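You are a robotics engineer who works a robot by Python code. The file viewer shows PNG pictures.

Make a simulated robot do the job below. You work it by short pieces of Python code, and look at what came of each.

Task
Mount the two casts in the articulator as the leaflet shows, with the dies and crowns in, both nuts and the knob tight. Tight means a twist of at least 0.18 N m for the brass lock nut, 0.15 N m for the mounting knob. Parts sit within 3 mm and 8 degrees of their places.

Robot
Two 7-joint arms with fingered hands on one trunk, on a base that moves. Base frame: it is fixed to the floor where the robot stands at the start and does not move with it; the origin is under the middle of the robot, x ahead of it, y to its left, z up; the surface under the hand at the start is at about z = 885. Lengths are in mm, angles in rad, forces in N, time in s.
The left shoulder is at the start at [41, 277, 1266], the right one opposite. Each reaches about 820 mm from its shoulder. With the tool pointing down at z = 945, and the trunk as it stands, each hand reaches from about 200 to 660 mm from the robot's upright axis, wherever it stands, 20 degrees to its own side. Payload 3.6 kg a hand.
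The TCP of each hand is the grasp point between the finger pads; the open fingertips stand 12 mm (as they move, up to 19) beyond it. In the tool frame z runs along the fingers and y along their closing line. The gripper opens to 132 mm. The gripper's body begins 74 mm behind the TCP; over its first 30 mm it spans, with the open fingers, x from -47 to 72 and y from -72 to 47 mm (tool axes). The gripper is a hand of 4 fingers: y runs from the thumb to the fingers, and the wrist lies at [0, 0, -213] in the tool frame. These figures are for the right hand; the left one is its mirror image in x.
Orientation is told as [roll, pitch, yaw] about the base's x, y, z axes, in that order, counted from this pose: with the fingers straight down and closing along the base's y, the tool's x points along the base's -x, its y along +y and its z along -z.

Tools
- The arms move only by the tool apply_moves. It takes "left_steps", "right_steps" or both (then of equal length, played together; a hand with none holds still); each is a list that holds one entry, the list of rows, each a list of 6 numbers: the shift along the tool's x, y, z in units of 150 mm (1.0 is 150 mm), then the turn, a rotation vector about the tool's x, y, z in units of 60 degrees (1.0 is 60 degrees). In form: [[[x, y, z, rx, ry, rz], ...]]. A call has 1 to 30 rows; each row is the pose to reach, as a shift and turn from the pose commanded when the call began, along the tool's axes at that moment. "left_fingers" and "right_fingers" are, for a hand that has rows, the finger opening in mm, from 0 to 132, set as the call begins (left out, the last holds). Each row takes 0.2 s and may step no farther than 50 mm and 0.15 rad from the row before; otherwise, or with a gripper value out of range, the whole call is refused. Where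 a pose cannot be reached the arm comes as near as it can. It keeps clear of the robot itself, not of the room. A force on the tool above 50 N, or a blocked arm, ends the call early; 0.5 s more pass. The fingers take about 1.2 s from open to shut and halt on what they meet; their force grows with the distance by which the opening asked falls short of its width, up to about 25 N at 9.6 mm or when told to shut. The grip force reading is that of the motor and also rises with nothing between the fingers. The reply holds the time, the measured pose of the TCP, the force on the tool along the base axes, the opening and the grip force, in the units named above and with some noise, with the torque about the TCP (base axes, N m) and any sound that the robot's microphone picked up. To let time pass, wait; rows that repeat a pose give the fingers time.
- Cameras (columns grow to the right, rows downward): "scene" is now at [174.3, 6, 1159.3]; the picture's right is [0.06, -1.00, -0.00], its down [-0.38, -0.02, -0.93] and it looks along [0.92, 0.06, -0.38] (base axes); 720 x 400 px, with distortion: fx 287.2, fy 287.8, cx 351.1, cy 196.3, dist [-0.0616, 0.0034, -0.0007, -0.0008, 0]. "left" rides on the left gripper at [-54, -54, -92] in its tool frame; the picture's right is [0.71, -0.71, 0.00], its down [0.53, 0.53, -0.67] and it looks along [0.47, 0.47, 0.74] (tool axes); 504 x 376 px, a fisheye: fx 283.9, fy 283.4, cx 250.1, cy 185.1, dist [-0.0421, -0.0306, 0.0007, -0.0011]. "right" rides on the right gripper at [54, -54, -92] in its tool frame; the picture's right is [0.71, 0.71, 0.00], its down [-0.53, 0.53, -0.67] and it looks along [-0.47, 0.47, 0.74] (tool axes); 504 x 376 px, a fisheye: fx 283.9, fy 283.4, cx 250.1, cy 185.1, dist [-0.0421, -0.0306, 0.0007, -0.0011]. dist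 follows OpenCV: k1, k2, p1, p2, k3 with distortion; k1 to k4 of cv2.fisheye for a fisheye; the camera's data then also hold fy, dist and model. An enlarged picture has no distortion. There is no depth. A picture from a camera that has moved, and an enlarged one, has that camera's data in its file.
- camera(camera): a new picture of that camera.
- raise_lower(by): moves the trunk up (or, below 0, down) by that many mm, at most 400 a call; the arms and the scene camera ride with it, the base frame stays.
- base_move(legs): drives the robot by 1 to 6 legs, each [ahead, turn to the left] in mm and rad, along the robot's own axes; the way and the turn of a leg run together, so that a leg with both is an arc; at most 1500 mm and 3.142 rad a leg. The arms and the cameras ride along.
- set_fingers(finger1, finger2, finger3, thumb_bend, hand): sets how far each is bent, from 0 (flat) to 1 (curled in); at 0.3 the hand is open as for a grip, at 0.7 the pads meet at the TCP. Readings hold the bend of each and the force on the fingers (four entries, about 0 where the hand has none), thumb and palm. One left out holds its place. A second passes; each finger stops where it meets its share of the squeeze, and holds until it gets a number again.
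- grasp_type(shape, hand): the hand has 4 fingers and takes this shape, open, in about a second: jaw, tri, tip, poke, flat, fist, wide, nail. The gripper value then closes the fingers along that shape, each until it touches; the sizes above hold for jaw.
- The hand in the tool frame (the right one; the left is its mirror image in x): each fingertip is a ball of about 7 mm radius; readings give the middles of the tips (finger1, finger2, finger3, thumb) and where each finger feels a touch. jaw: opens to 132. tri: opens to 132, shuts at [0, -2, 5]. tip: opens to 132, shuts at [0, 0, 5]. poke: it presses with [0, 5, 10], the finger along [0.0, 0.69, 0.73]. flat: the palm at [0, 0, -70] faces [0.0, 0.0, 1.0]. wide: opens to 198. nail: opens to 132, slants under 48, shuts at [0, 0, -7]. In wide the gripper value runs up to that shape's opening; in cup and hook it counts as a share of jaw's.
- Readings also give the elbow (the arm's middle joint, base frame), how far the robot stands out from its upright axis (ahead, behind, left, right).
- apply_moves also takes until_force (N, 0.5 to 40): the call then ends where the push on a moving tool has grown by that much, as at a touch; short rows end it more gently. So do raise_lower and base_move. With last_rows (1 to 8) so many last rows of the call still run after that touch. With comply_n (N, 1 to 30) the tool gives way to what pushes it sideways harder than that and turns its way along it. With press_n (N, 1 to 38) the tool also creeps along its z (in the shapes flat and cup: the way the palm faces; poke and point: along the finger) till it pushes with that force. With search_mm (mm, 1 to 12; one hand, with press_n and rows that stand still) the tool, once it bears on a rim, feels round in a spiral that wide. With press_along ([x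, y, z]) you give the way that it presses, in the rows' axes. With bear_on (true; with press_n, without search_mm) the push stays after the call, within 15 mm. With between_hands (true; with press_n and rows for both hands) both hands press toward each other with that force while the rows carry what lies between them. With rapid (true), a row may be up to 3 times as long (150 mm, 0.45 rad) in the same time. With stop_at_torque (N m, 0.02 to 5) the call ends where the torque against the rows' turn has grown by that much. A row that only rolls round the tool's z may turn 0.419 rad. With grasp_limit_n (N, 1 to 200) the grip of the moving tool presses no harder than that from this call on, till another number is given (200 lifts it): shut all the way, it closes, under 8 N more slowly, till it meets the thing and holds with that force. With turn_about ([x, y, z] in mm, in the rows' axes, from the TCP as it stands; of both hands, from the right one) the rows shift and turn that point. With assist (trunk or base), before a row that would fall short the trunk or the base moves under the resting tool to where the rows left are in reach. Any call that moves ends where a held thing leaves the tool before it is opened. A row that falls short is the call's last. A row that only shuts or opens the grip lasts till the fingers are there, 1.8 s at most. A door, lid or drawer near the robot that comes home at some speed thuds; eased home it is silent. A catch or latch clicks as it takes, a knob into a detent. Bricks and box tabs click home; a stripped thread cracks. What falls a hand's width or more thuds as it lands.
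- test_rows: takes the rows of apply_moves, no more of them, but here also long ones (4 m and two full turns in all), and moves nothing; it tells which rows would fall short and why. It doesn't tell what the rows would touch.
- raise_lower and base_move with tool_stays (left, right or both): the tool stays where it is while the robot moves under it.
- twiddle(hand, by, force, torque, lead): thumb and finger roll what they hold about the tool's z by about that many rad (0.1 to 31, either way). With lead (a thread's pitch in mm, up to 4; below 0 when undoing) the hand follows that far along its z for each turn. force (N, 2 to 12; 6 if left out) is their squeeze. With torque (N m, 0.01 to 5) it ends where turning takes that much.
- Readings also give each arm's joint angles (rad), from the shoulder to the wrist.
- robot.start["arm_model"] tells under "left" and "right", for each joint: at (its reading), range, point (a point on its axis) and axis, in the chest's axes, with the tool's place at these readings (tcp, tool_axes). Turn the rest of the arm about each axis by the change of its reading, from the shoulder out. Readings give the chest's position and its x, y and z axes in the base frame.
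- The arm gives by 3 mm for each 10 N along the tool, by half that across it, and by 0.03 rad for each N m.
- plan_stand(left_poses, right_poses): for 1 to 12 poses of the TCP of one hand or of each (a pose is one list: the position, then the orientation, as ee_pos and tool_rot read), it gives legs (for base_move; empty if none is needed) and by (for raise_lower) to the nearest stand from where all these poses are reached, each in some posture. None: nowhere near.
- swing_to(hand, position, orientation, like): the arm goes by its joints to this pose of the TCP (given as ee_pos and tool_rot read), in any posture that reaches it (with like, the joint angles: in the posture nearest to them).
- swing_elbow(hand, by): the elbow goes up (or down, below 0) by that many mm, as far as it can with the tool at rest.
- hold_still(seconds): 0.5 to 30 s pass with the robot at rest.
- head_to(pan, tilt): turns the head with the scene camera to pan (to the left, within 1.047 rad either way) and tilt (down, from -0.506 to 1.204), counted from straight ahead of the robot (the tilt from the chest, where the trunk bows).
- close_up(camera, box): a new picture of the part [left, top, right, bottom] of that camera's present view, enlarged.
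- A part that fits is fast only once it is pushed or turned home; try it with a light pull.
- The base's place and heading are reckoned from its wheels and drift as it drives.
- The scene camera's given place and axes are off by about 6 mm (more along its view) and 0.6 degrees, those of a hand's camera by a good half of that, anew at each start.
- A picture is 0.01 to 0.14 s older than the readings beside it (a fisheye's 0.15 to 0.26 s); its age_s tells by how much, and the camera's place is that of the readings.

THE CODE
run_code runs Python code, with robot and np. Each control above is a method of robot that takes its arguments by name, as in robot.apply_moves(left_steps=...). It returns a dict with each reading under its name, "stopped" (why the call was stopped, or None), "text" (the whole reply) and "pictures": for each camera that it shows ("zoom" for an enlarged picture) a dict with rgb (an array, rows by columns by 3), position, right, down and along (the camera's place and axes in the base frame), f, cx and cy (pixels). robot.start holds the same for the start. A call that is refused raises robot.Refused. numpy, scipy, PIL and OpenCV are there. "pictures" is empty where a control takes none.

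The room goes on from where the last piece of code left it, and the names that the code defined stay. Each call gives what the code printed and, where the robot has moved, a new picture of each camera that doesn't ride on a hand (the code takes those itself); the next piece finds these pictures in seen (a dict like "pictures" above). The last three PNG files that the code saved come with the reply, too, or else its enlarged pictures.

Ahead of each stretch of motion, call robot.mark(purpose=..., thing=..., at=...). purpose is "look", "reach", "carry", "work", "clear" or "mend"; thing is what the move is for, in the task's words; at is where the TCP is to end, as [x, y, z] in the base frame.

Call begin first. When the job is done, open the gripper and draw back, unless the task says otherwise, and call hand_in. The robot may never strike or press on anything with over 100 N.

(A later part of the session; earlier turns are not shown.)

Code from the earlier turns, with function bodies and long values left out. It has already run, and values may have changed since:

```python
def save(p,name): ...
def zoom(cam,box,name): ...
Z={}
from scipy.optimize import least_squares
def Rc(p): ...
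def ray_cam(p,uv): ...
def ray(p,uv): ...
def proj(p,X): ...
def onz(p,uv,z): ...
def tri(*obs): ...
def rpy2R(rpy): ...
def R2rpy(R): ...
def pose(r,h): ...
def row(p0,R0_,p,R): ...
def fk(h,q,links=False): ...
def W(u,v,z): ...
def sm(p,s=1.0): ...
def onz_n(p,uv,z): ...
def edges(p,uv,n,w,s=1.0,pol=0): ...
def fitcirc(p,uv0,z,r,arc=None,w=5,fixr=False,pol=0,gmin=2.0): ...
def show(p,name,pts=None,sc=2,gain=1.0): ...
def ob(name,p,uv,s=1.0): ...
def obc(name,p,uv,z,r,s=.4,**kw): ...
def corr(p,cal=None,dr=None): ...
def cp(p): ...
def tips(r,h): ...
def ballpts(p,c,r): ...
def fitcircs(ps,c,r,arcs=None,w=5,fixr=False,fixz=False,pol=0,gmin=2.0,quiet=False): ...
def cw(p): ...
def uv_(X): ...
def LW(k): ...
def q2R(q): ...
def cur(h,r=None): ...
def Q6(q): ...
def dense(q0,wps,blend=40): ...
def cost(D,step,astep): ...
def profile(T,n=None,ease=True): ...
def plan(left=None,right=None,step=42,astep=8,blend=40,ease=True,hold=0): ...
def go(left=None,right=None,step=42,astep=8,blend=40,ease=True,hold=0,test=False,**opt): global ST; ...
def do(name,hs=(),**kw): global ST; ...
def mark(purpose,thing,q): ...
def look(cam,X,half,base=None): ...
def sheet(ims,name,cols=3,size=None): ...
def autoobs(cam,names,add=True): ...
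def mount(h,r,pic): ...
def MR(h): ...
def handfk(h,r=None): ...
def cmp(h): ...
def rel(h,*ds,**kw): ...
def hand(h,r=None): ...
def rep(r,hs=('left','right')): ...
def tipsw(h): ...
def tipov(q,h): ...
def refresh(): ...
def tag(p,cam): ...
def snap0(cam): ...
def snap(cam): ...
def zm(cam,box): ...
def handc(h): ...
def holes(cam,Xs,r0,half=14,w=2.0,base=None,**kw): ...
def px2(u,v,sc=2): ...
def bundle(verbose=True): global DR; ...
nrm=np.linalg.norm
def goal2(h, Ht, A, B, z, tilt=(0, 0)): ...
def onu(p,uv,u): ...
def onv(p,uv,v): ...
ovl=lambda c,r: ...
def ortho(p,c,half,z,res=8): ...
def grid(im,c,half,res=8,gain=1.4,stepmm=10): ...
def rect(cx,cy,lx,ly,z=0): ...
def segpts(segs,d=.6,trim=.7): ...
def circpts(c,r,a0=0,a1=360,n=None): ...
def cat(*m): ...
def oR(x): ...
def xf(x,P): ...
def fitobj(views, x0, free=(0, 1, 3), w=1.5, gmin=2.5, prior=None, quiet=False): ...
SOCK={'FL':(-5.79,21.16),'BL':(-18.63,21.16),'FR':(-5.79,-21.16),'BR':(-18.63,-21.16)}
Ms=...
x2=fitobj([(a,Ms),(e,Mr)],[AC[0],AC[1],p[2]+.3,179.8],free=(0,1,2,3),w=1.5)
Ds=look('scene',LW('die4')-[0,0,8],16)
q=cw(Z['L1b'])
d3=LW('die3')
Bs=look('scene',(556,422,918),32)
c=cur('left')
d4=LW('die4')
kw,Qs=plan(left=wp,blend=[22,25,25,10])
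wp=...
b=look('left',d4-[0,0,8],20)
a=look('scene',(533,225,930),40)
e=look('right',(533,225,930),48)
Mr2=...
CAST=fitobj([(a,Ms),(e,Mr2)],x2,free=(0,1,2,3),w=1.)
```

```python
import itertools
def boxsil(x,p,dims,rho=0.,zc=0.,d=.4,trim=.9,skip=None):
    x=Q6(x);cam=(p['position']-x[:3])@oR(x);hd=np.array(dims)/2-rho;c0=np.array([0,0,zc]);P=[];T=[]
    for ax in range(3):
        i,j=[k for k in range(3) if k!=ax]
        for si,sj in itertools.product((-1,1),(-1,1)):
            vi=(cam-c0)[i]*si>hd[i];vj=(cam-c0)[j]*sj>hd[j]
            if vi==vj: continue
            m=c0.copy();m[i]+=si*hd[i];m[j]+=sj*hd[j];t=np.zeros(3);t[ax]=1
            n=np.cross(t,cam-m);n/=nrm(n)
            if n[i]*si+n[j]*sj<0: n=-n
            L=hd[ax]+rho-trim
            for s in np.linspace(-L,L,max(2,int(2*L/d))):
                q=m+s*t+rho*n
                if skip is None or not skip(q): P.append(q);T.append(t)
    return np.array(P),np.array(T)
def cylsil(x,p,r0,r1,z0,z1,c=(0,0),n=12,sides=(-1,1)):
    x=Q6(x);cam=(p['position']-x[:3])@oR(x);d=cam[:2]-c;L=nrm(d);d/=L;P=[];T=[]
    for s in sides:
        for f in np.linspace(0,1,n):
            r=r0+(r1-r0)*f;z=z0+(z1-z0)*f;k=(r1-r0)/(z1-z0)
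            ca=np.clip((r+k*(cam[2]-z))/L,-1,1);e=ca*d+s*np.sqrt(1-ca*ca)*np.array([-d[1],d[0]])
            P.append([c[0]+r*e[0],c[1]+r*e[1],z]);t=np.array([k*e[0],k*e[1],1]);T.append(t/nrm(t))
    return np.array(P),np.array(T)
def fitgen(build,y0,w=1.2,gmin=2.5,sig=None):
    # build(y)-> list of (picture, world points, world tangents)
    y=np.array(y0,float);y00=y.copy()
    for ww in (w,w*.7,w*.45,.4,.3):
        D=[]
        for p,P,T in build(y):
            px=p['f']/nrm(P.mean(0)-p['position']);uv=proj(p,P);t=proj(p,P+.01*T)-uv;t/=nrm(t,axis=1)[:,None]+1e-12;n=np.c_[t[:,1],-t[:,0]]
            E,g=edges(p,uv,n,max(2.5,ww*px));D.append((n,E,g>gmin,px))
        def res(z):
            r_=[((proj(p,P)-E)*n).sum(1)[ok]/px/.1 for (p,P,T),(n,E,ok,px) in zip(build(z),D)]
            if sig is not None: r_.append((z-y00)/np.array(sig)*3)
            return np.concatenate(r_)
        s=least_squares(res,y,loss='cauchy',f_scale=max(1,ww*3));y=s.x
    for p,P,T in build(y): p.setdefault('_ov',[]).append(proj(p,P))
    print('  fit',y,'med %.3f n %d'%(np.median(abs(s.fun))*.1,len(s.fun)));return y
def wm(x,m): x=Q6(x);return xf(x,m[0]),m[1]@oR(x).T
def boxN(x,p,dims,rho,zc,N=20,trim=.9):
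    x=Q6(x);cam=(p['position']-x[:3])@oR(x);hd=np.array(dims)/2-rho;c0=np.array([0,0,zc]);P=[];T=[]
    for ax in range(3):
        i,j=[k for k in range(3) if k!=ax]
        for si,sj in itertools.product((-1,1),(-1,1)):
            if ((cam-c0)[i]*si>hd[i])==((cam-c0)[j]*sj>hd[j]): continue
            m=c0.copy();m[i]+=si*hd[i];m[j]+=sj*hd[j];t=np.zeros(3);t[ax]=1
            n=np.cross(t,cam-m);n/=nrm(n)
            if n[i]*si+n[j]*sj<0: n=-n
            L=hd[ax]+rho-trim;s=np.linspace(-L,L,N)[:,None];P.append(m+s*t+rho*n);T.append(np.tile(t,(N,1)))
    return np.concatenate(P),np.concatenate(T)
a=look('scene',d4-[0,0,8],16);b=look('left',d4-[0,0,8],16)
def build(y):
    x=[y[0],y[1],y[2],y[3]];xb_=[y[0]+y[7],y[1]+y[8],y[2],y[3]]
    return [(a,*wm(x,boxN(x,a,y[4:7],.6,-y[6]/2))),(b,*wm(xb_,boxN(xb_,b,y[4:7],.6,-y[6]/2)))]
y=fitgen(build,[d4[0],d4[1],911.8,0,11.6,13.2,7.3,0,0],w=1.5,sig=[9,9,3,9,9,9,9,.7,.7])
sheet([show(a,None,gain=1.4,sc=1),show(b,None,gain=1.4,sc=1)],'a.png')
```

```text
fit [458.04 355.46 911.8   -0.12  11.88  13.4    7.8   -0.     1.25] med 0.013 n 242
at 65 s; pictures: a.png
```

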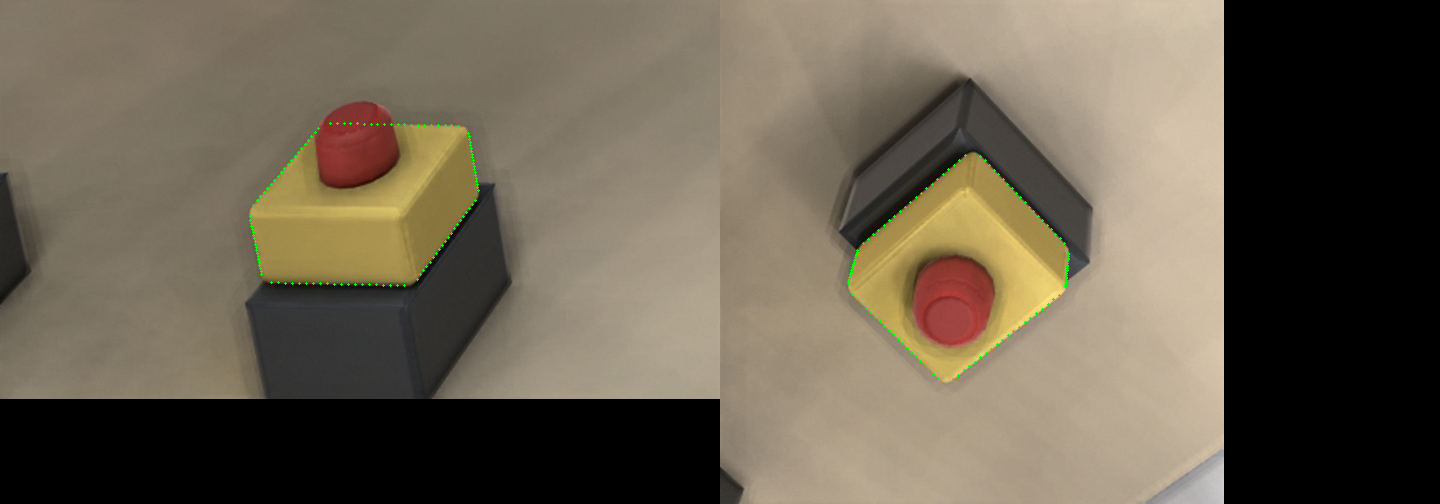

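```python
DIE=np.array([11.88,13.4,7.8])
r=go(left=[(457.2,356.1,913.7,-.1,0,-10)],step=5.5,left_fingers=21,hold=1)
print(r['left_fingertips'])
a=look('scene',(458,355,915),38);show(a,'a.png',tipov(a,'left'),gain=1.4)
b=look('left',(458,355,908),26);show(b,'b.png',tipov(b,'left'),gain=1.4);
```

```text
> left joints allow a turn about the tool's z of: [3.142, -3.142]
left t=67.2 [455.47 357.07 913.82  -0.13  -0.   -10.11] ee-d [ 0.25 -1.08  0.98] F [ 1.14  0.37 -0.1 ] T [0.039, 0.009, 0.04] open 20.2 grip 0.0 [0.0, 0.1, 0.1, 0.0, 0.0, 0.1] j [2.204, -1.869, 1.569, 0.047]
[[-93.4, 0.3, -6.6], [0.2, 17.0, 4.9], [96.3, -0.4, -8.8], [0.1, -16.7, 5.4]]
at 67 s; pictures: scene, a.png, b.png
```

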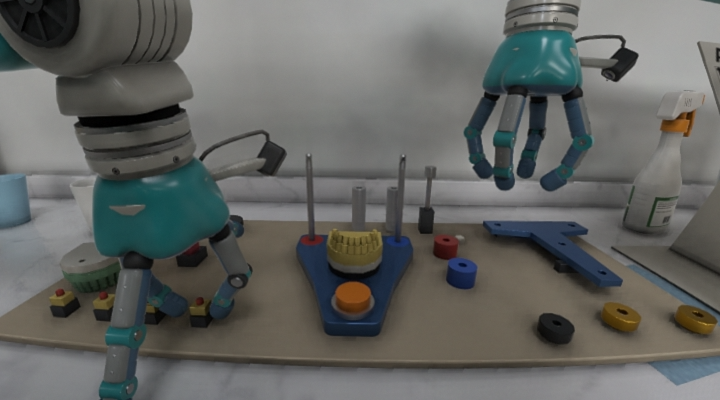

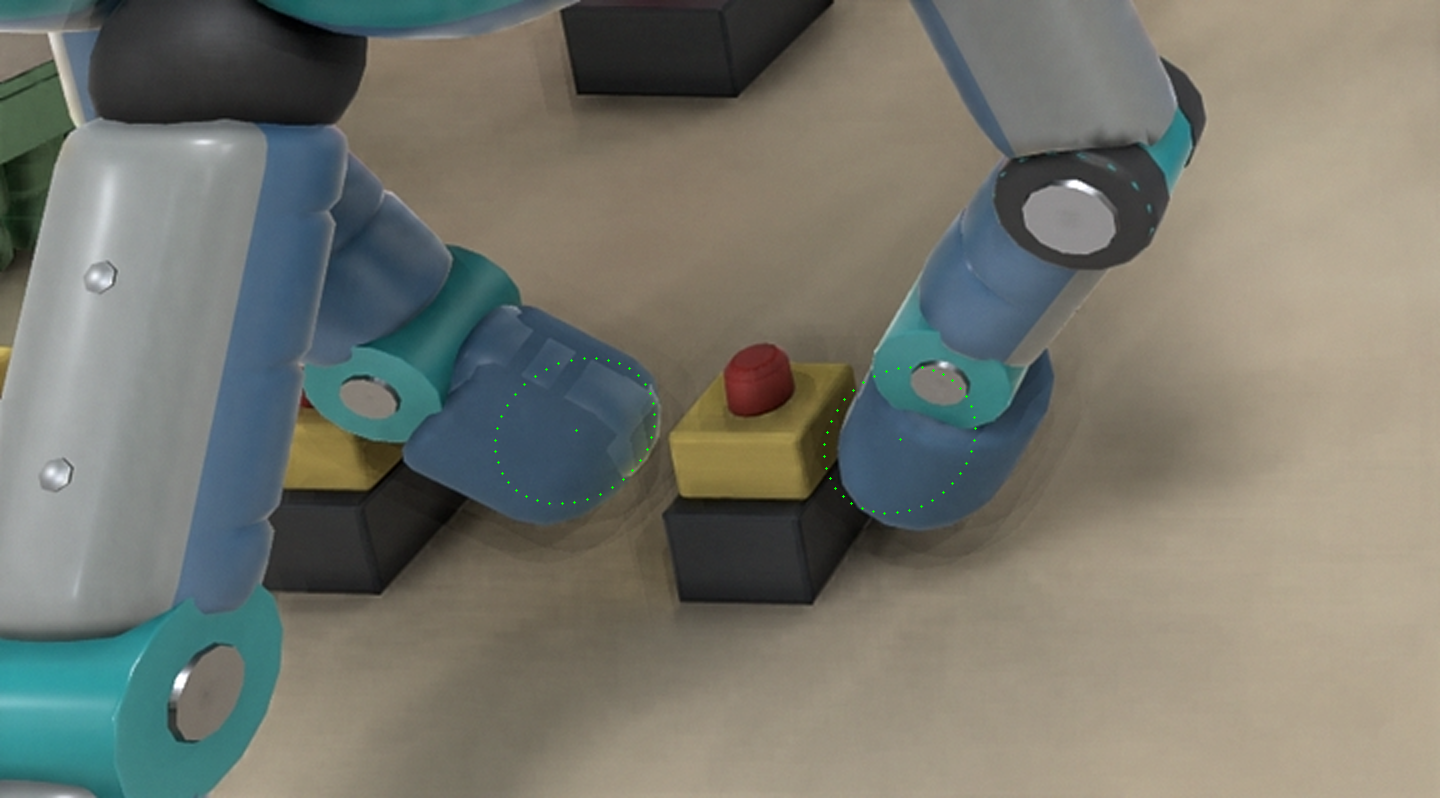

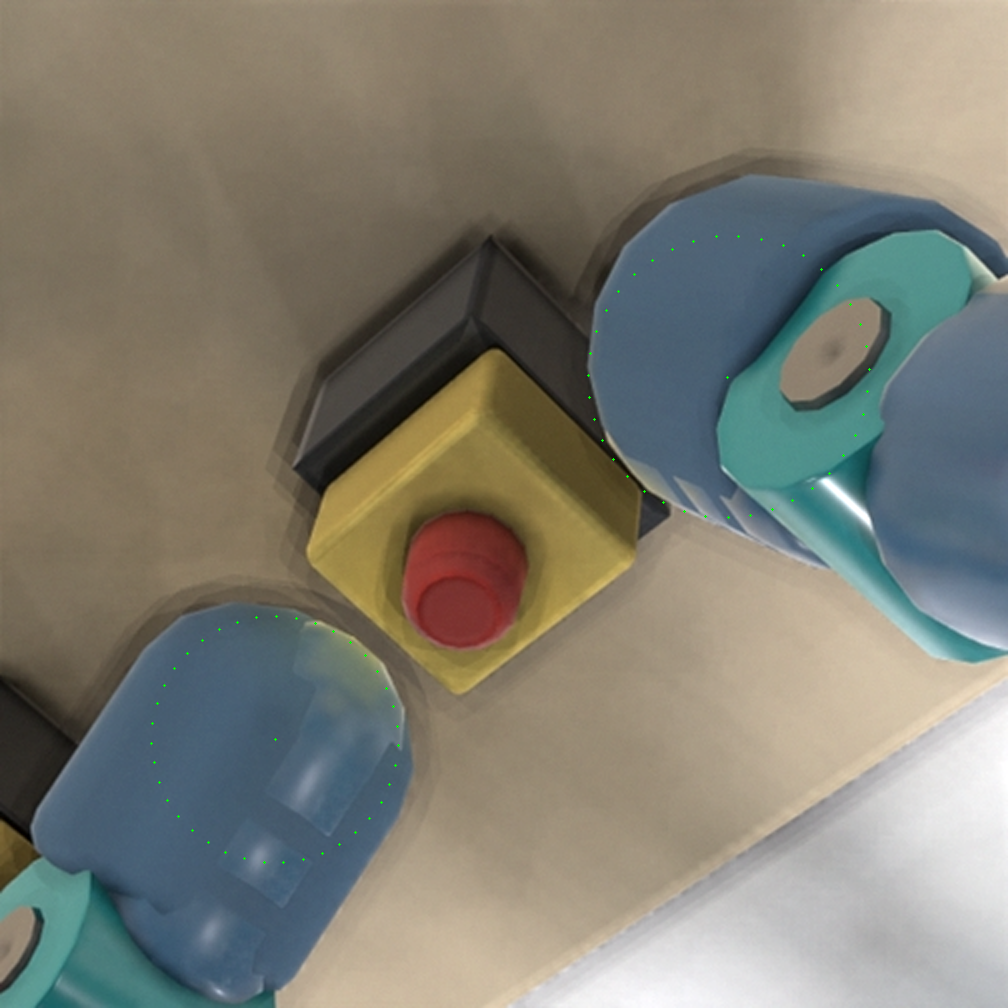

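```python
def fitdie(b,x0,free=(0,1,2,3),w=1.2,sig=None):
    x0=Q6(x0);free=list(free)
    def full(y): x=x0.copy();x[free]=y;return x
    m=None
    def build(y): return [(b,*wm(full(y),boxN(full(y),b,DIE,.6,-DIE[2]/2)))]
    return full(fitgen(build,x0[free],w=w,sig=sig))
b.pop('_ov',0)
x=fitdie(b,(458,356,911.8,0),free=(0,1,3),w=2)
x2=fitdie(b,x)
p,R=hand('left');T_=tipsw('left');mid=(T_[1]+T_[3])/2
print('die - tips mid',x[:3]-mid,x2[:3]-mid)
```

```text
fit [458.37 356.14   0.32] med 0.010 n 118
  fit [458.37 356.14 911.79   0.32] med 0.010 n 118
die - tips mid [ 2.14 -1.08  3.08] [ 2.14 -1.08  3.07]
at 67 s; pictures: none, as the robot has not moved
```

```python
r=rel('left',(2.0,-1.0,0))
r=rel('left',(0,0,0),hold=2,left_fingers=0,grasp_limit_n=6)
print(r['left_fingertips'])
b=look('left',(458,355,908),20);x=fitdie(b,x2,w=1.5);show(b,'b.png',gain=1.4,sc=1)
p,R=hand('left');T_=tipsw('left');mid=(T_[1]+T_[3])/2;print('die - tips mid',x[:3]-mid)
```

```text
> left joints allow a turn about the tool's z of: [3.142, -3.142]
left t=67.9 [457.57 355.81 913.77  -0.13  -0.03 -10.15] ee-d [ 0.27 -1.37 -0.47] F [-0.03 -0.31  0.2 ] T [0.031, -0.003, -0.01] open 20.1 grip 0.1 [0.1, 0.0, 0.0, 0.1, 0.1, 0.0] j [2.196, -1.868, 1.569, 0.042]
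  > left_mean force: [-0.09, -0.14, 0.06]
  > left_touch: [-, [0.5, 7.9, 6.3], -, [0.5, -6.5, 6.0]]
  > left joints allow a turn about the tool's z of: [3.142, -3.142]
left t=69.2 [457.92 355.69 913.79  -0.09  -0.06 -10.15] ee-d [ 0.12 -1.21 -0.39] F [ 0.58 -0.27 -0.3 ] T [-0.039, -0.009, 0.01] open 7.2 grip 6.6 [0.0, 6.3, 0.1, 0.0, 6.6, 0.0] j [2.194, -1.868, 1.567, 0.042]
[[-84.1, -0.4, -0.4], [-0.6, 12.5, 6.0], [87.0, 0.8, -2.4], [0.4, -9.9, 5.6]]
  fit [458.68 355.66 912.45   0.11] med 0.041 n 85
die - tips mid [-0.36 -1.33  4.35]
at 69 s; pictures: scene, b.png
```

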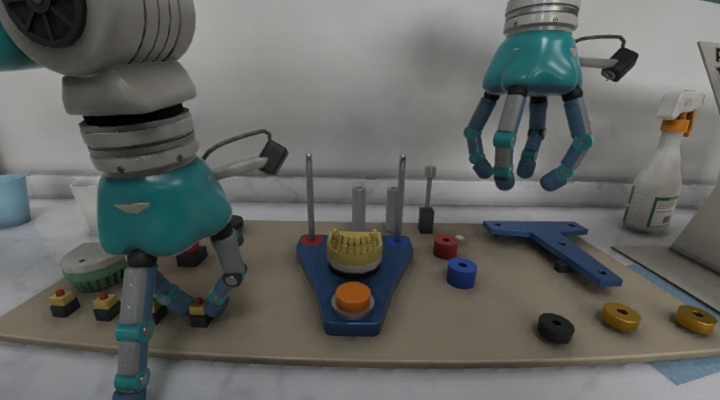

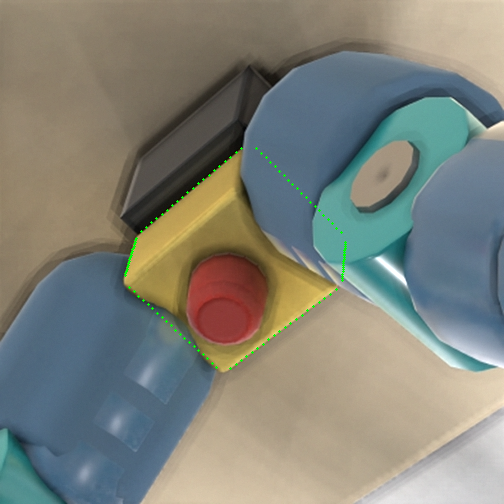

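```python
mark("carry","die",(539,203.5,944))
r=rel('left',(0,0,32),step=9,hold=1)
print(r['left_fingertips'])
p,R=hand('left')
a=look('scene',p-[0,0,10],22);show(a,'a.png',gain=1.4)
b=look('left',p-[0,0,8],16);show(b,'b.png',gain=1.4);
```

```text
> left_touch: [-, [0.3, 8.1, 6.1], -, [-0.4, -6.2, 6.0]]
  > left joints allow a turn about the tool's z of: [2.967, -2.967]
left t=70.8 [458.37 356.31 945.25  -0.13  -0.06 -10.15] ee-d [ 0.82 -0.63  0.55] F [ 0.04 -0.61  0.1 ] T [-0.031, 0.003, 0.0] open 7.4 grip 6.3 [0.0, 6.4, 0.2, 0.0, 6.4, 0.1] j [2.203, -1.782, 1.604, 0.038]
[[-84.3, -0.2, -0.1], [-0.6, 12.5, 6.0], [78.7, 0.3, 2.6], [0.4, -9.9, 5.6]]
at 71 s; pictures: scene, a.png, b.png
```

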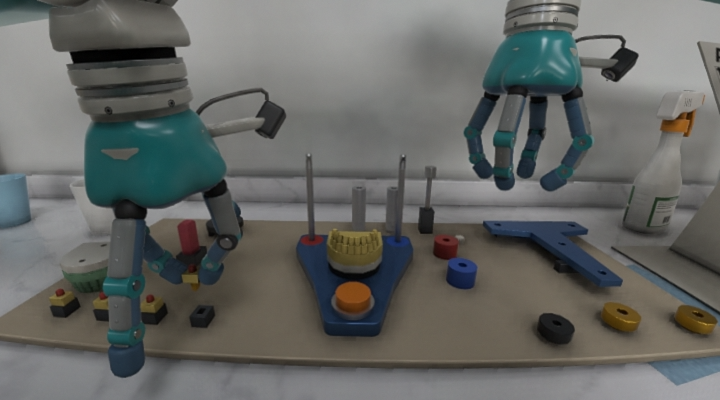

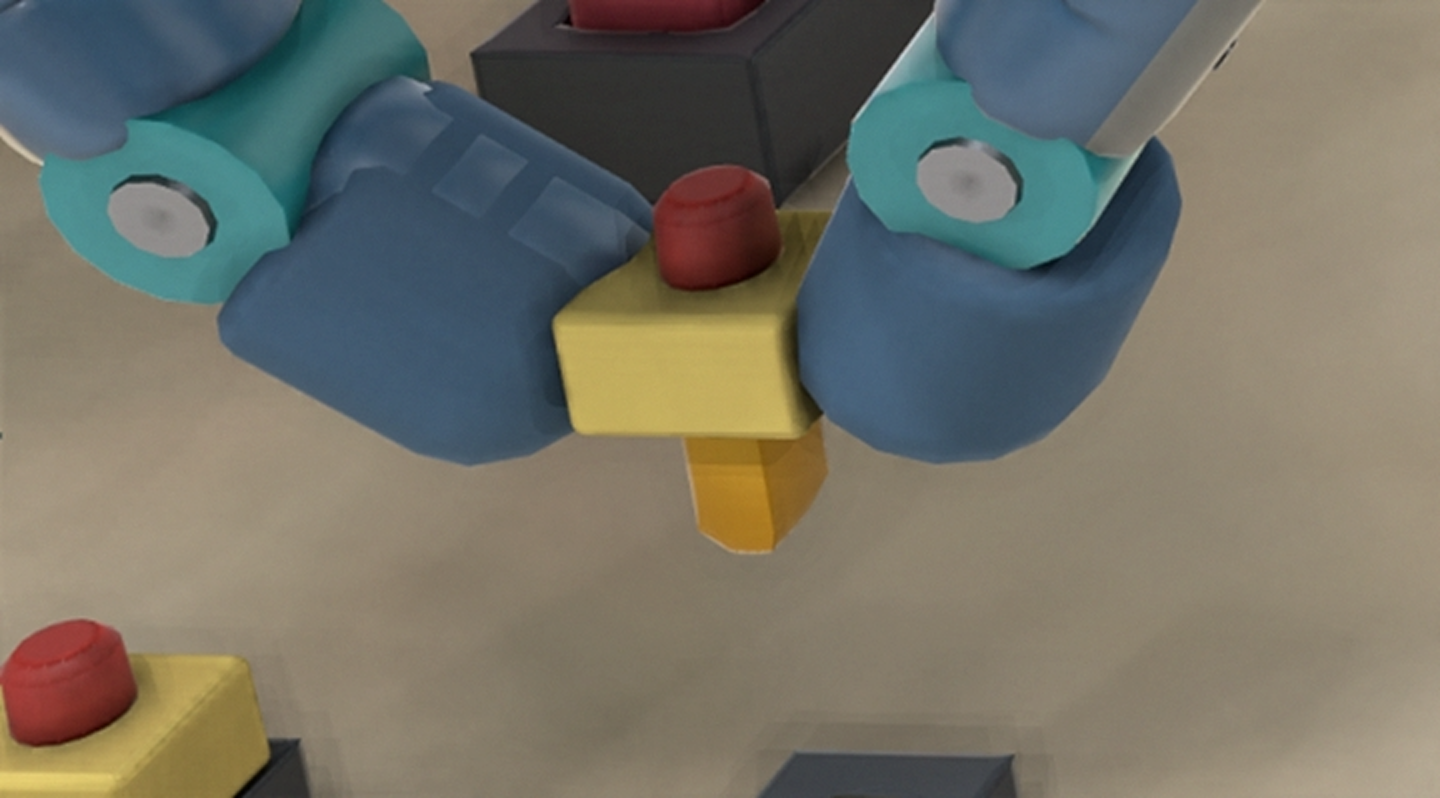

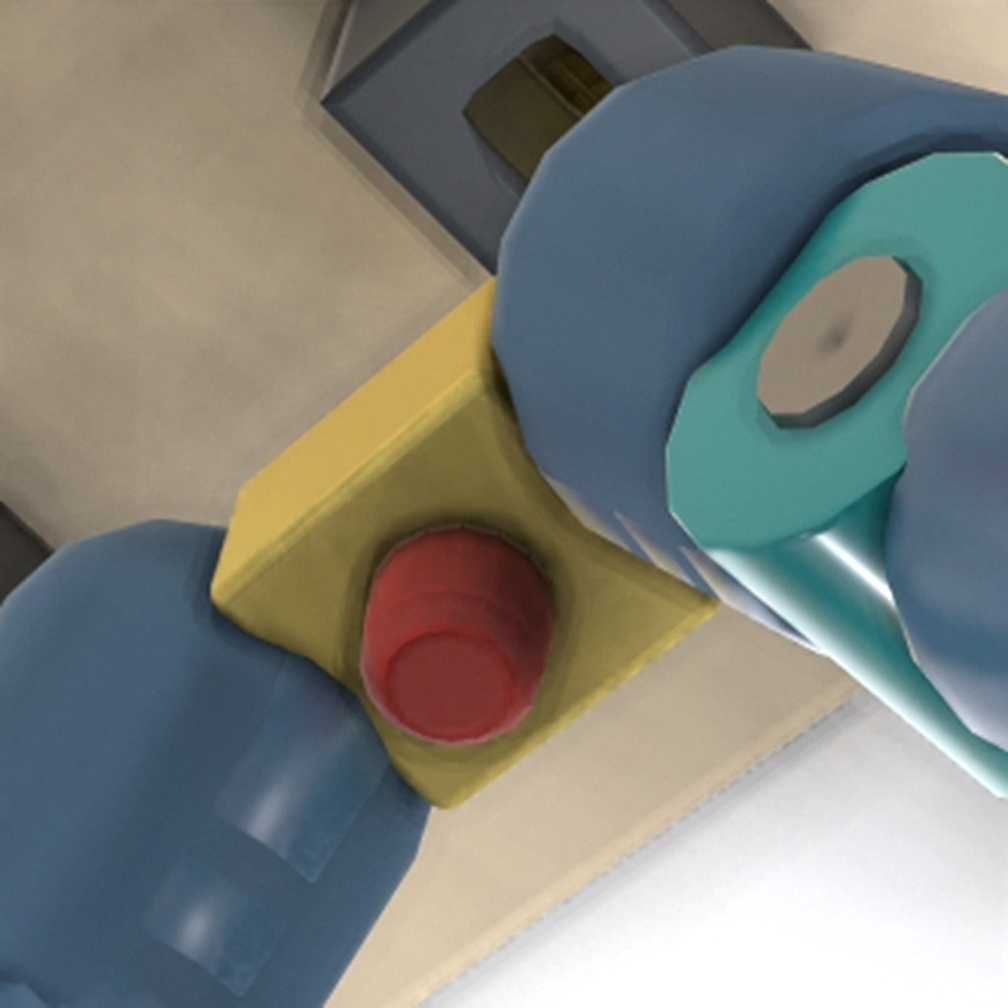

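```python
def selm(m,f):
    k=np.array([f(q) for q in m[0]]);return m[0][k],m[1][k]
def die_left(x,b,st,N=20):
    m=boxN(x,b,DIE,.6,-DIE[2]/2,N)
    idx=[i for i,(q,t) in enumerate(zip(*m)) if (t[1]>.9 and q[0]>0 and q[1]>-3.5) or (t[1]>.9 and q[0]<0) or (t[2]>.9 and q[0]>0 and q[1]>0)]
    cam=(b['position']-Q6(x)[:3])@oR(Q6(x));a0=np.degrees(np.arctan2(cam[1],cam[0]))
    return cat((m[0][idx],m[1][idx]),circpts((0,0,0),st[0],a0-80,a0+80,24),circpts((0,0,st[2]),st[1],0,350,36),circpts((0,0,st[4]),st[3],a0+100,a0+260,24))
def die_scene(x,a,st,N=20):
    m=boxN(x,a,DIE,.6,-DIE[2]/2,N)
    idx=[i for i,(q,t) in enumerate(zip(*m)) if (t[1]>.9 and q[0]<0) or (t[2]>.9 and q[0]<0 and q[1]>0) or (t[1]>.9 and q[0]>0 and -4<q[1]<-1.5)]
    cam=(a['position']-Q6(x)[:3])@oR(Q6(x));a0=np.degrees(np.arctan2(cam[1],cam[0]))
    return cat((m[0][idx],m[1][idx]),circpts((0,0,0),st[0],a0-80,a0+80,24),circpts((0,0,st[2]),st[1],a0+140,a0+220,10),cylsil(x,a,st[0],st[3],0,st[4]))
def build(y):
    x=y[:6];xb_=x+np.r_[y[11:13],0,0,0,0];st=y[6:11]
    return [(a,*wm(x,die_scene(x,a,st))),(b,*wm(xb_,die_left(xb_,b,st)))]
x0=fitdie(b,(p[0]+.7,p[1],p[2]-1.5,0),free=(0,1),w=1.5);b.pop('_ov')
xa=fitdie(a,x0,free=(0,1),w=1.5);a.pop('_ov')
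def build0(y):
    x=np.r_[xa[0]+y[0],xa[1]+y[1],xa[2],0,0,0]
    return [(a,*wm(x,die_scene(x,a,[3.15,2.05,5,2.95,3.7]))),]
y=np.r_[xa,3.15,2.05,5,2.95,3.7,x0[:2]-xa[:2]]
_b=build
fixed=[[len(q[1]) for q in build(y)]]
def die_idx_safe(build,y): return build(y)
y=fitgen(build,y,w=.8,sig=[9,9,9,9,9,9,1,1,1,1,1,1.5,1.5])
show(a,'a.png',gain=1.4);show(b,'b.png',gain=1.4);
```

```text
fit [459.05 356.58] med 0.036 n 89
  fit [458.02 355.87] med 0.044 n 72
  fit [458.95 356.55 943.14   0.01   0.13   0.07   3.1    2.11   5.15   3.01   3.79  -0.12   0.47] med 0.024 n 252
at 71 s; pictures: a.png, b.png
```

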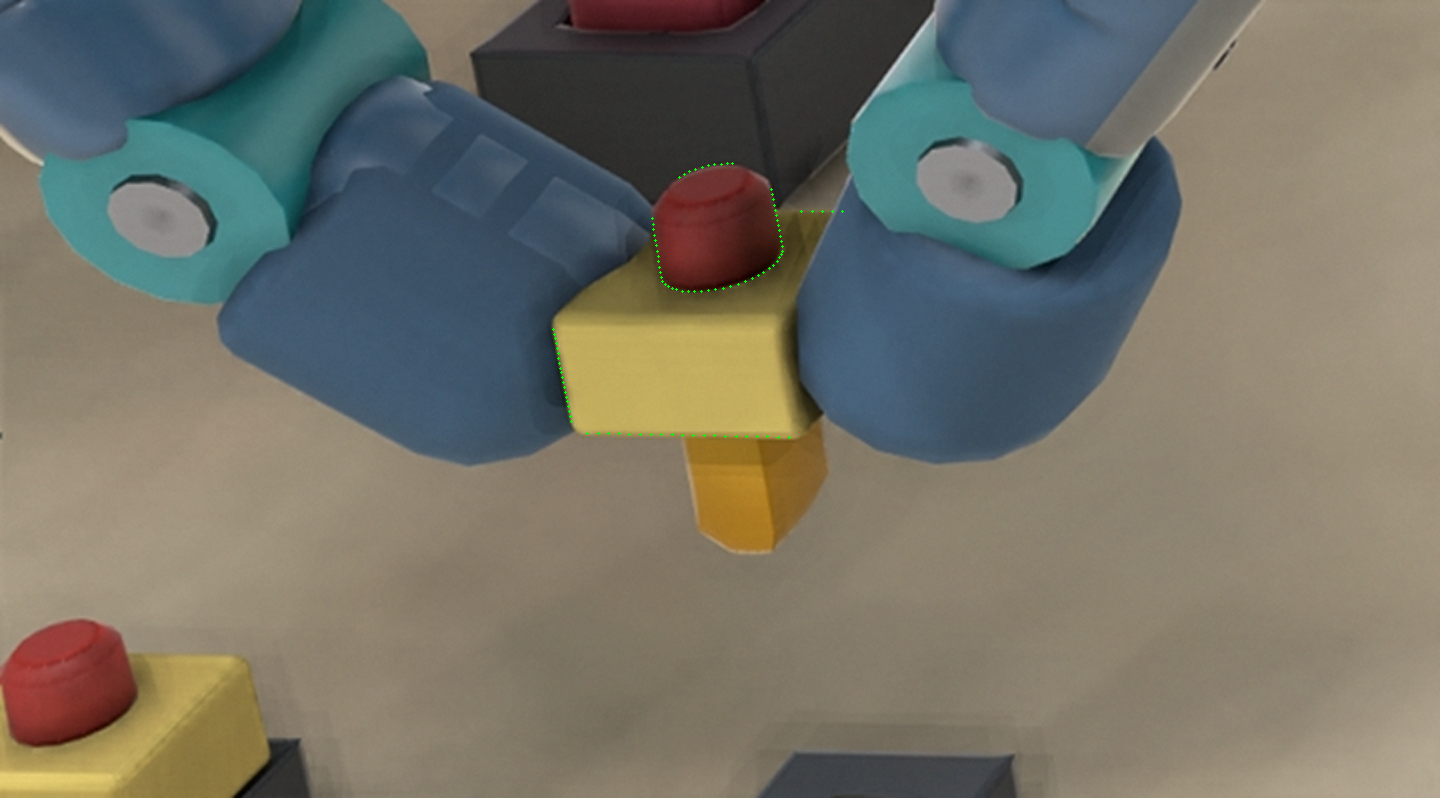

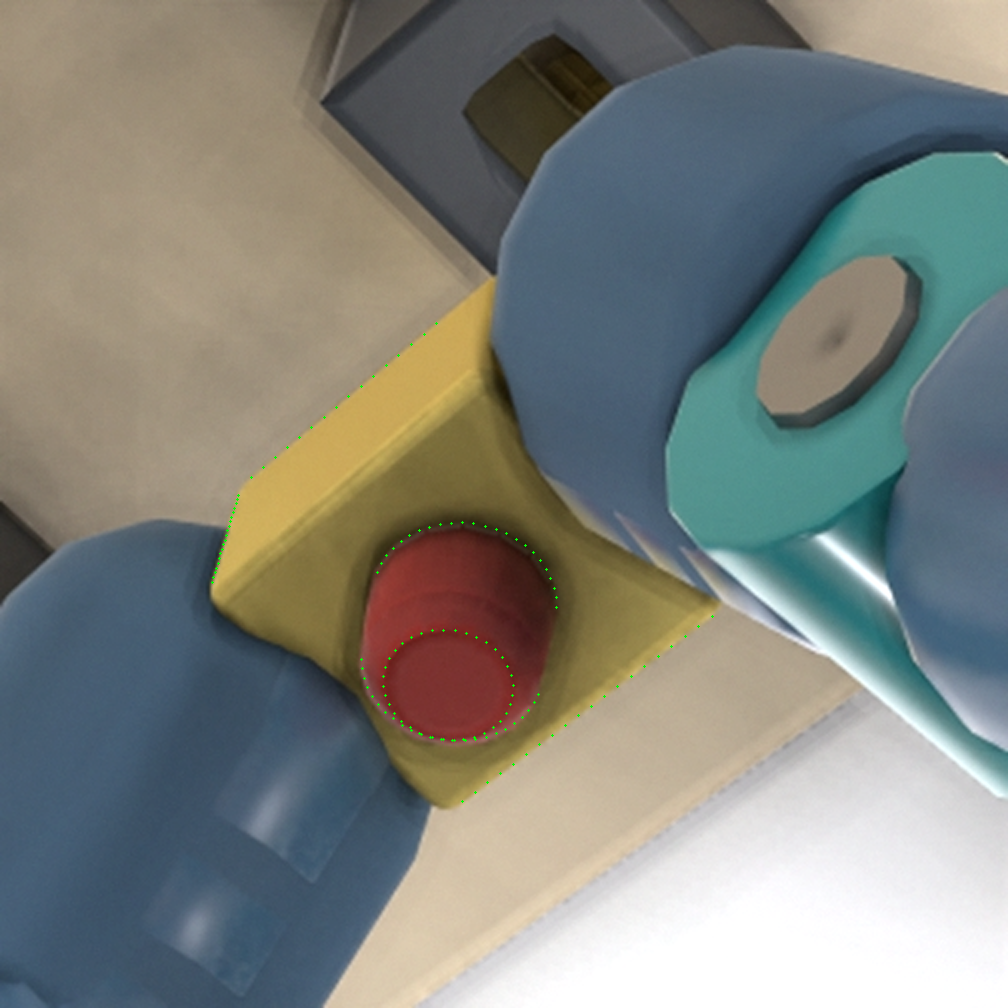

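```python
STUMP=y[6:11];print(onu(a,px2(750,551),456.8),onu(a,px2(698,528),455.7),onu(a,px2(775,545),455.7),onu(a,px2(686,440),455.7),onu(a,px2(762,440),455.7))
p,R=hand('left');xd=y[:6]+np.r_[y[11:13],0,0,0,0];off=xd[:3]-p;print(off)
def sock(k,C=None): return xf(CAST if C is None else C,(*SOCK[k],0))[0]
s=sock('FL');g=np.r_[s+[0,0,20]-off,-.4,0,-10.15];print(g)
c=cur('left')
wp=[(c[0],c[1]-10,990,*g[3:]),(465,g[1],992,*g[3:]),(g[0],g[1],992,*g[3:]),g]
go(left=wp,blend=[20,30,14],test=True)
r=go(left=wp,blend=[20,30,14],hold=2,step=36)
print(r['left_fingertips'])
p,R=hand('left')
b=look('left',(540,218,942),36);show(b,'b.png',gain=1.4)
a=look('scene',(540,215,950),36);e=look('right',(540,204,945),30);sheet([show(a,None,gain=1.4,sc=1),show(e,None,gain=1.4,sc=1)],'a.png')
```

```text
[456.8  356.63 925.13] [455.7  358.7  927.45] [455.7  354.34 926.39] [455.7  358.41 933.39] [455.7  353.97 933.48]
[ 0.45  0.71 -2.11]
[539.18 202.56 956.98  -0.4    0.   -10.15]
rows 8 every row is in reach
left fingertips at the last pose, as now bent (base frame): [[652.0, 52.0, 973.0], [574.0, 83.0, 952.0], [495.0, 90.0, 941.0], [569.0, 62.0, 952.0]]
  > left_mean force: [0.23, 0.19, -0.06]
  > left_touch: [-, [-0.6, 8.0, 5.7], -, [-0.3, -6.2, 5.9]]
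  > left joints allow a turn about the tool's z of: [2.793, -3.316]
left t=73.1 [540.69 201.89 956.63  -0.1   -0.02 -10.09] ee-d [-0.26  0.06  1.27] F [0.73 0.38 0.3 ] T [0.019, 0.005, -0.01] open 7.4 grip 5.9 [0.0, 6.4, 0.1, 0.0, 6.4, 0.0] j [1.518, -1.768, 1.574, -0.113]
[[-84.3, -0.2, -0.1], [-0.6, 12.5, 6.0], [78.7, 0.3, 2.6], [0.4, -9.9, 5.6]]
at 73 s; pictures: scene, b.png, a.png
```

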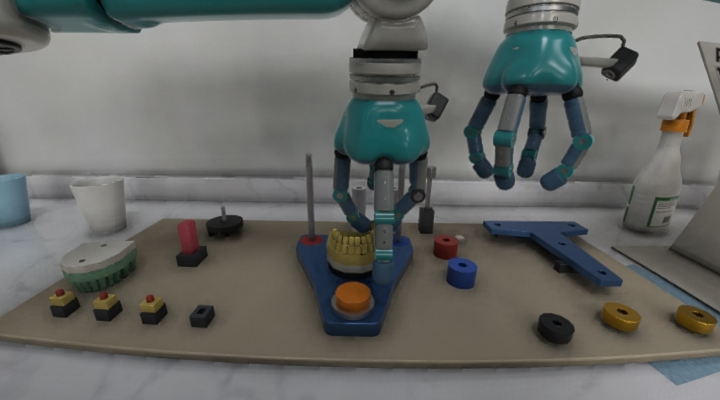

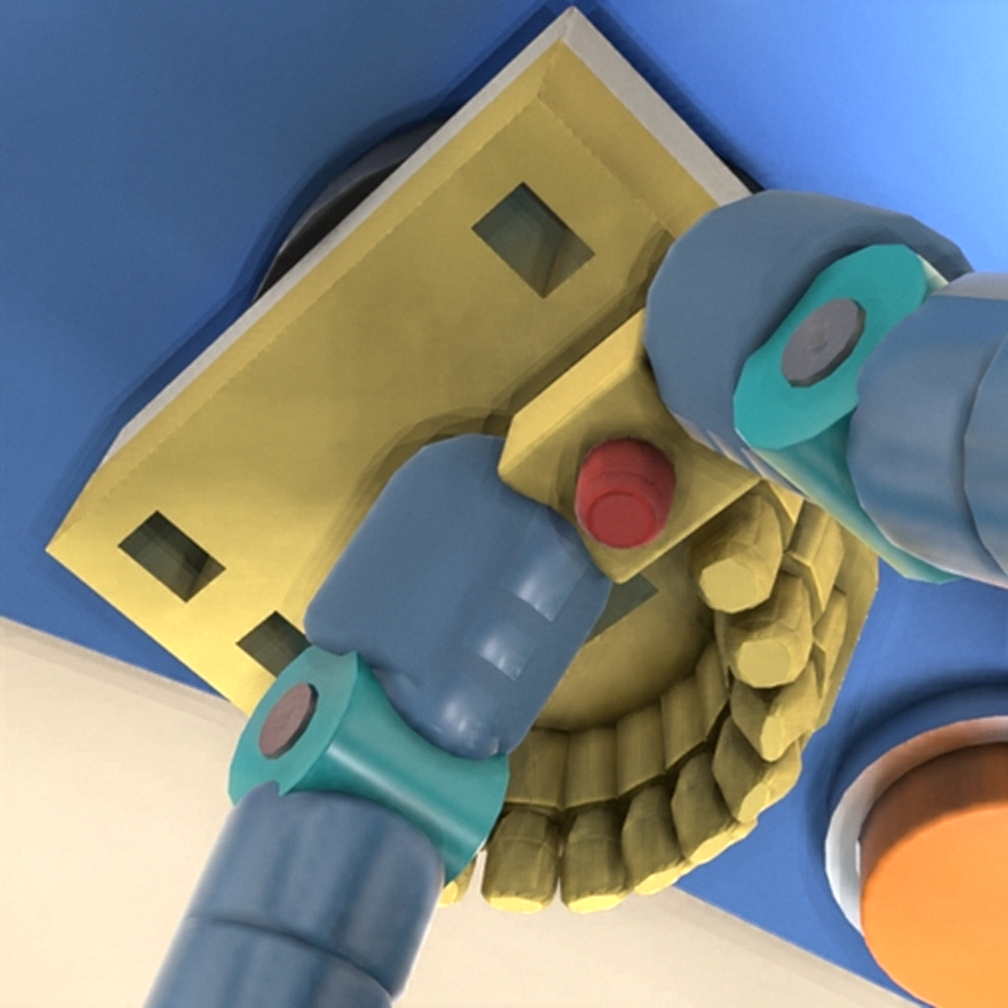

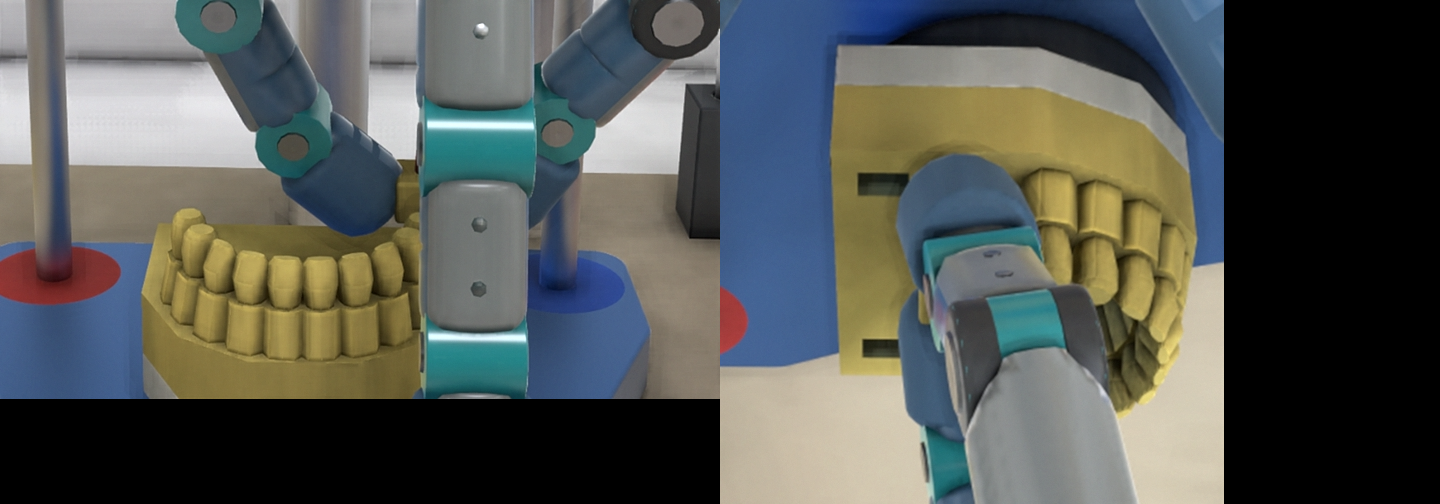

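```python
def castview(keys,extra=True):
    s=sum([rect(*SOCK[k],7.3,5.3) for k in keys],[])
    if extra: s+=[((-26,28.95,-20),(-12,28.95,-20)),((-26,28.95,-20),(-26,17,-20)),((-26,-28.95,-20),(-26,-17,-20)),((-26,-28.95,0),(-8,-28.95,0)),((-26,-28.95,0),(-26,-28.95,-20))]
    return segpts(s)
def die_vs_sock(k,keys,extra=True,M=None,showit=True):
    p,R=hand('left');bb=look('left',p+off-[0,0,3],14)
    xd=fitgen(lambda y:[(bb,*wm(np.r_[y,tl],die_left(np.r_[y,tl],bb,STUMP)))],np.r_[p+off,cur('left')[3]],w=.8,sig=[9,9,.5,9])
    b=look('left',CAST[:3]+[8,0,0],38)
    C=fitobj([(b,castview(keys,extra) if M is None else M)],CAST,free=(0,1,2,3),w=2.)
    d=sock(k,C)-xd[:3];dy=(C[3]-xd[3]+90)%180-90
    print('off now',xd[:3]-p,'cast seen - known',C[:4]-CAST[:4],'\nsocket - die top',d,'dyaw',dy)
    if showit: sheet([show(b,None,gain=1.4,sc=1),show(bb,None,gain=1.4,sc=1)],'a.png')
    return d,dy
tl=[0.1,0.1]
d,dy=die_vs_sock('FL',['BL','BR'])
```

```text
fit [541.32 202.47 954.83   0.2 ] med 0.018 n 142
  fit [534.08 225.46 934.88 179.64   0.     0.  ] med 0.020 mm n 173
off now [ 0.62  0.58 -1.8 ] cast seen - known [0.1  0.99 0.   0.02] 
socket - die top [ -1.58   1.8  -19.96] dyaw -0.5556298276042071
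at 73 s; pictures: a.png
```

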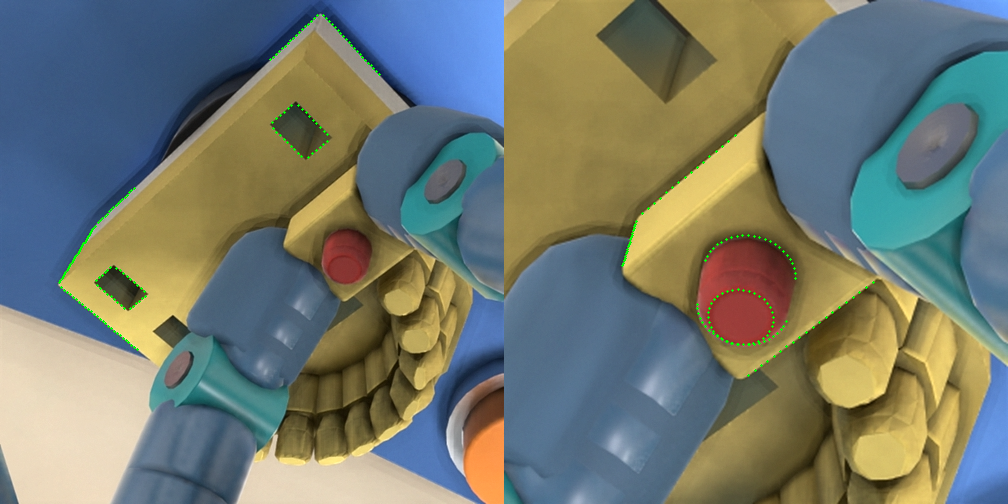

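```python
r=rel('left',(-1.55,1.75,-.8,-.5),hold=1)
d,dy=die_vs_sock('FL',['BL','BR'])
```

```text
> left_touch: [-, [0.7, 8.1, 5.8], -, [0.1, -5.4, 6.4]]
  > left joints allow a turn about the tool's z of: [2.793, -3.316]
left t=73.7 [538.14 202.65 956.09  -0.64  -0.17 -10.07] ee-d [-0.51 -0.54  0.91] F [-0.1  -0.02  0.8 ] T [-0.007, -0.012, 0.03] open 7.4 grip 5.9 [0.1, 6.3, 0.0, 0.0, 6.4, 0.0] j [1.536, -1.768, 1.574, -0.113]
  fit [538.71 203.32 954.14  -0.3 ] med 0.017 n 144
  fit [532.95 225.38 934.64 179.62   0.     0.  ] med 0.024 mm n 173
off now [ 0.57  0.67 -1.95] cast seen - known [-1.03  0.91 -0.24  0.  ] 
socket - die top [ -0.11   0.87 -19.5 ] dyaw -0.07904986129767622
at 74 s; pictures: scene, a.png
```

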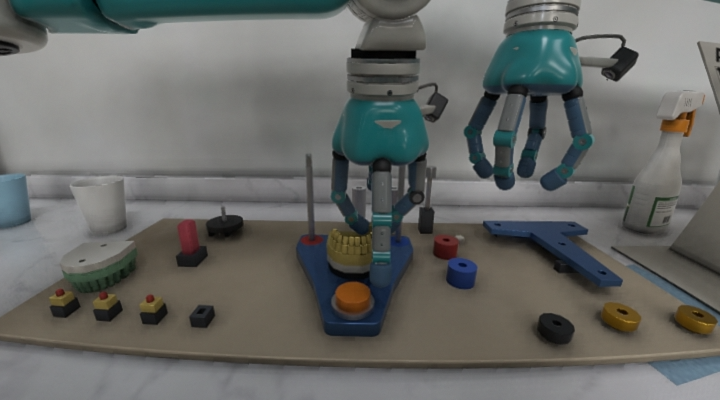

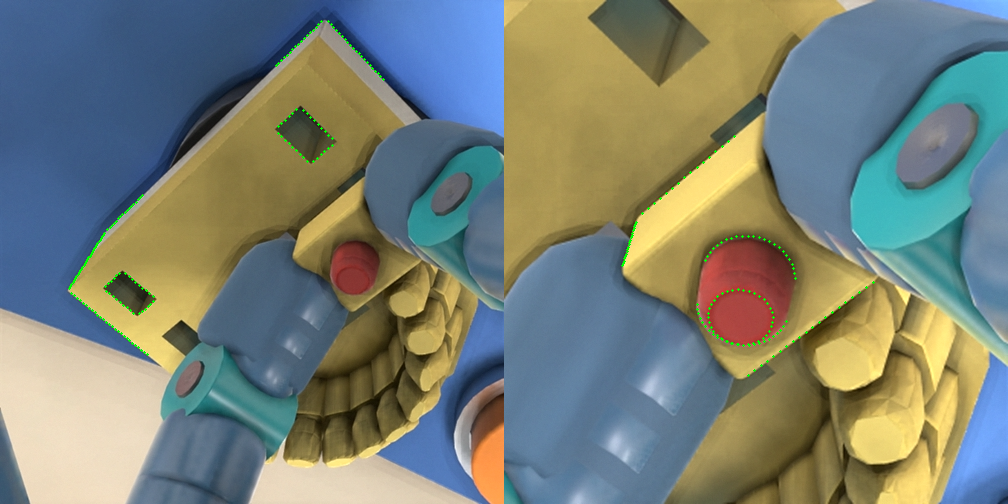

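```python
r=rel('left',(-.1,.85,-.8),(-.1,.85,-6.7),step=1.5,until_force=2.5,blend=.3)
d,dy=die_vs_sock('FL',['BL','BR'])
a=look('scene',(540,220,945),36);show(a,'b.png',gain=1.4,sc=1);
```

```text
STOPPED: stopped in row 5 (left hand): the force on the tool changed by as much as was asked; the commanded pose now lies on the row's line, as far along as the tool got
  > left_touch: [-, [-0.1, 7.7, 5.1], -, [0.3, -5.7, 5.1]]
  > left joints allow a turn about the tool's z of: [2.793, -3.316]
left t=75.1 [537.4  204.65 954.32  -0.56  -0.15 -10.05] ee-d [ 0.72 -0.27  0.38] F [-0.05  0.19  2.3 ] T [0.01, 0.002, -0.04] open 7.6 grip 6.2 [0.0, 6.7, 0.0, 0.1, 6.7, 0.0] j [1.541, -1.77, 1.573, -0.11]
  fit [537.92 205.6  952.48  -0.45] med 0.025 n 143
  fit [533.79 226.02 934.66 179.25   0.     0.  ] med 0.026 mm n 173
off now [ 0.52  0.95 -1.84] cast seen - known [-0.19  1.55 -0.21 -0.37] 
socket - die top [  1.38  -0.81 -17.81] dyaw -0.3034043670755864
at 75 s; pictures: scene, a.png, b.png
```

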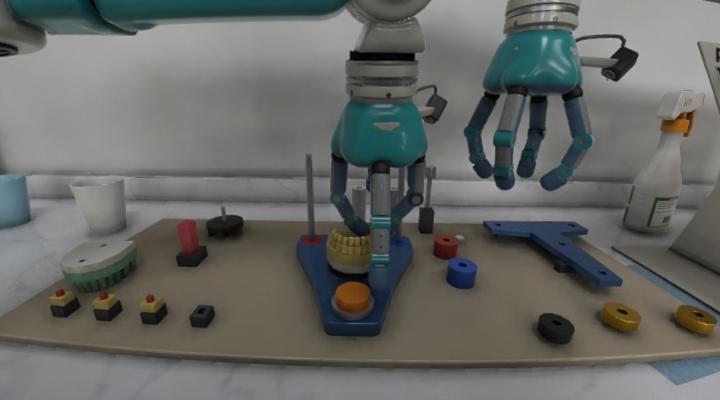

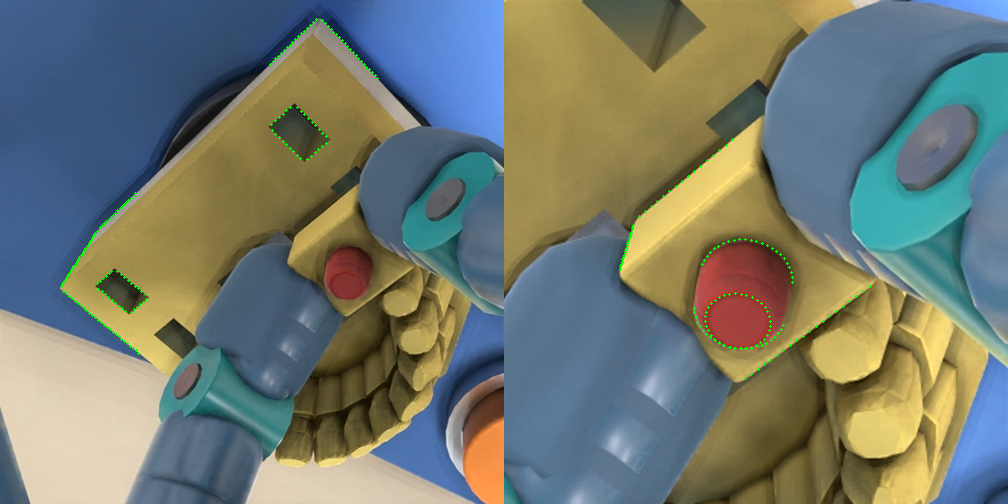

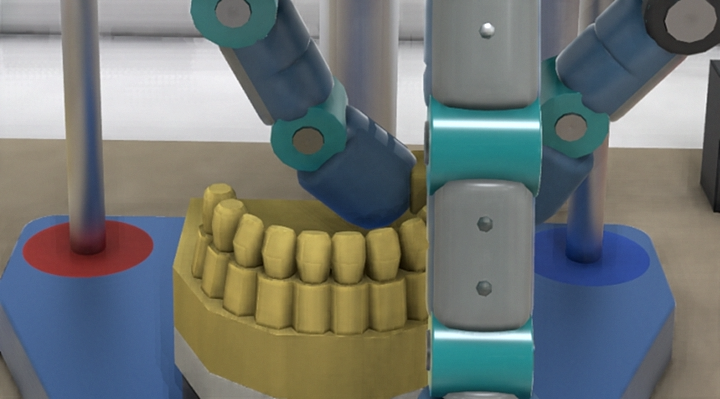

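```python
def down(h): return [float(v) for v in hand(h)[1].T@np.array([0,0,-1.])]
mark("work","die",(539,203.5,948))
r=rel('left',(1.4,-.8,0),step=.8,hold=5,press_n=1.5,press_along=down('left'))
d,dy=die_vs_sock('FL',['BL','BR'])
a=look('scene',(540,220,945),36);show(a,'b.png',gain=1.4,sc=1);
```

```text
> left_mean force: [0.06, -0.13, 1.5]
  > left_touch: [-, [0.0, 8.5, 6.7], -, [0.3, -6.8, 4.8]]
  > left joints allow a turn about the tool's z of: [2.793, -3.316]
left t=77.2 [537.46 203.75 953.82  -0.64  -0.16 -10.04] ee-d [-0.42 -0.04 -0.22] F [0.27 0.58 1.  ] T [0.012, -0.007, -0.01] open 7.6 grip 5.5 [0.0, 6.8, 0.0, 0.0, 6.8, 0.1] j [1.538, -1.77, 1.571, -0.113]
  fit [537.46 205.43 950.65  -0.6 ] med 0.065 n 138
  fit [532.91 225.18 934.42 179.13   0.     0.  ] med 0.028 mm n 173
off now [-0.01  1.68 -3.17] cast seen - known [-1.08  0.71 -0.46 -0.49] 
socket - die top [  0.92  -1.5  -16.23] dyaw -0.2647837272289735
at 77 s; pictures: scene, a.png, b.png
```

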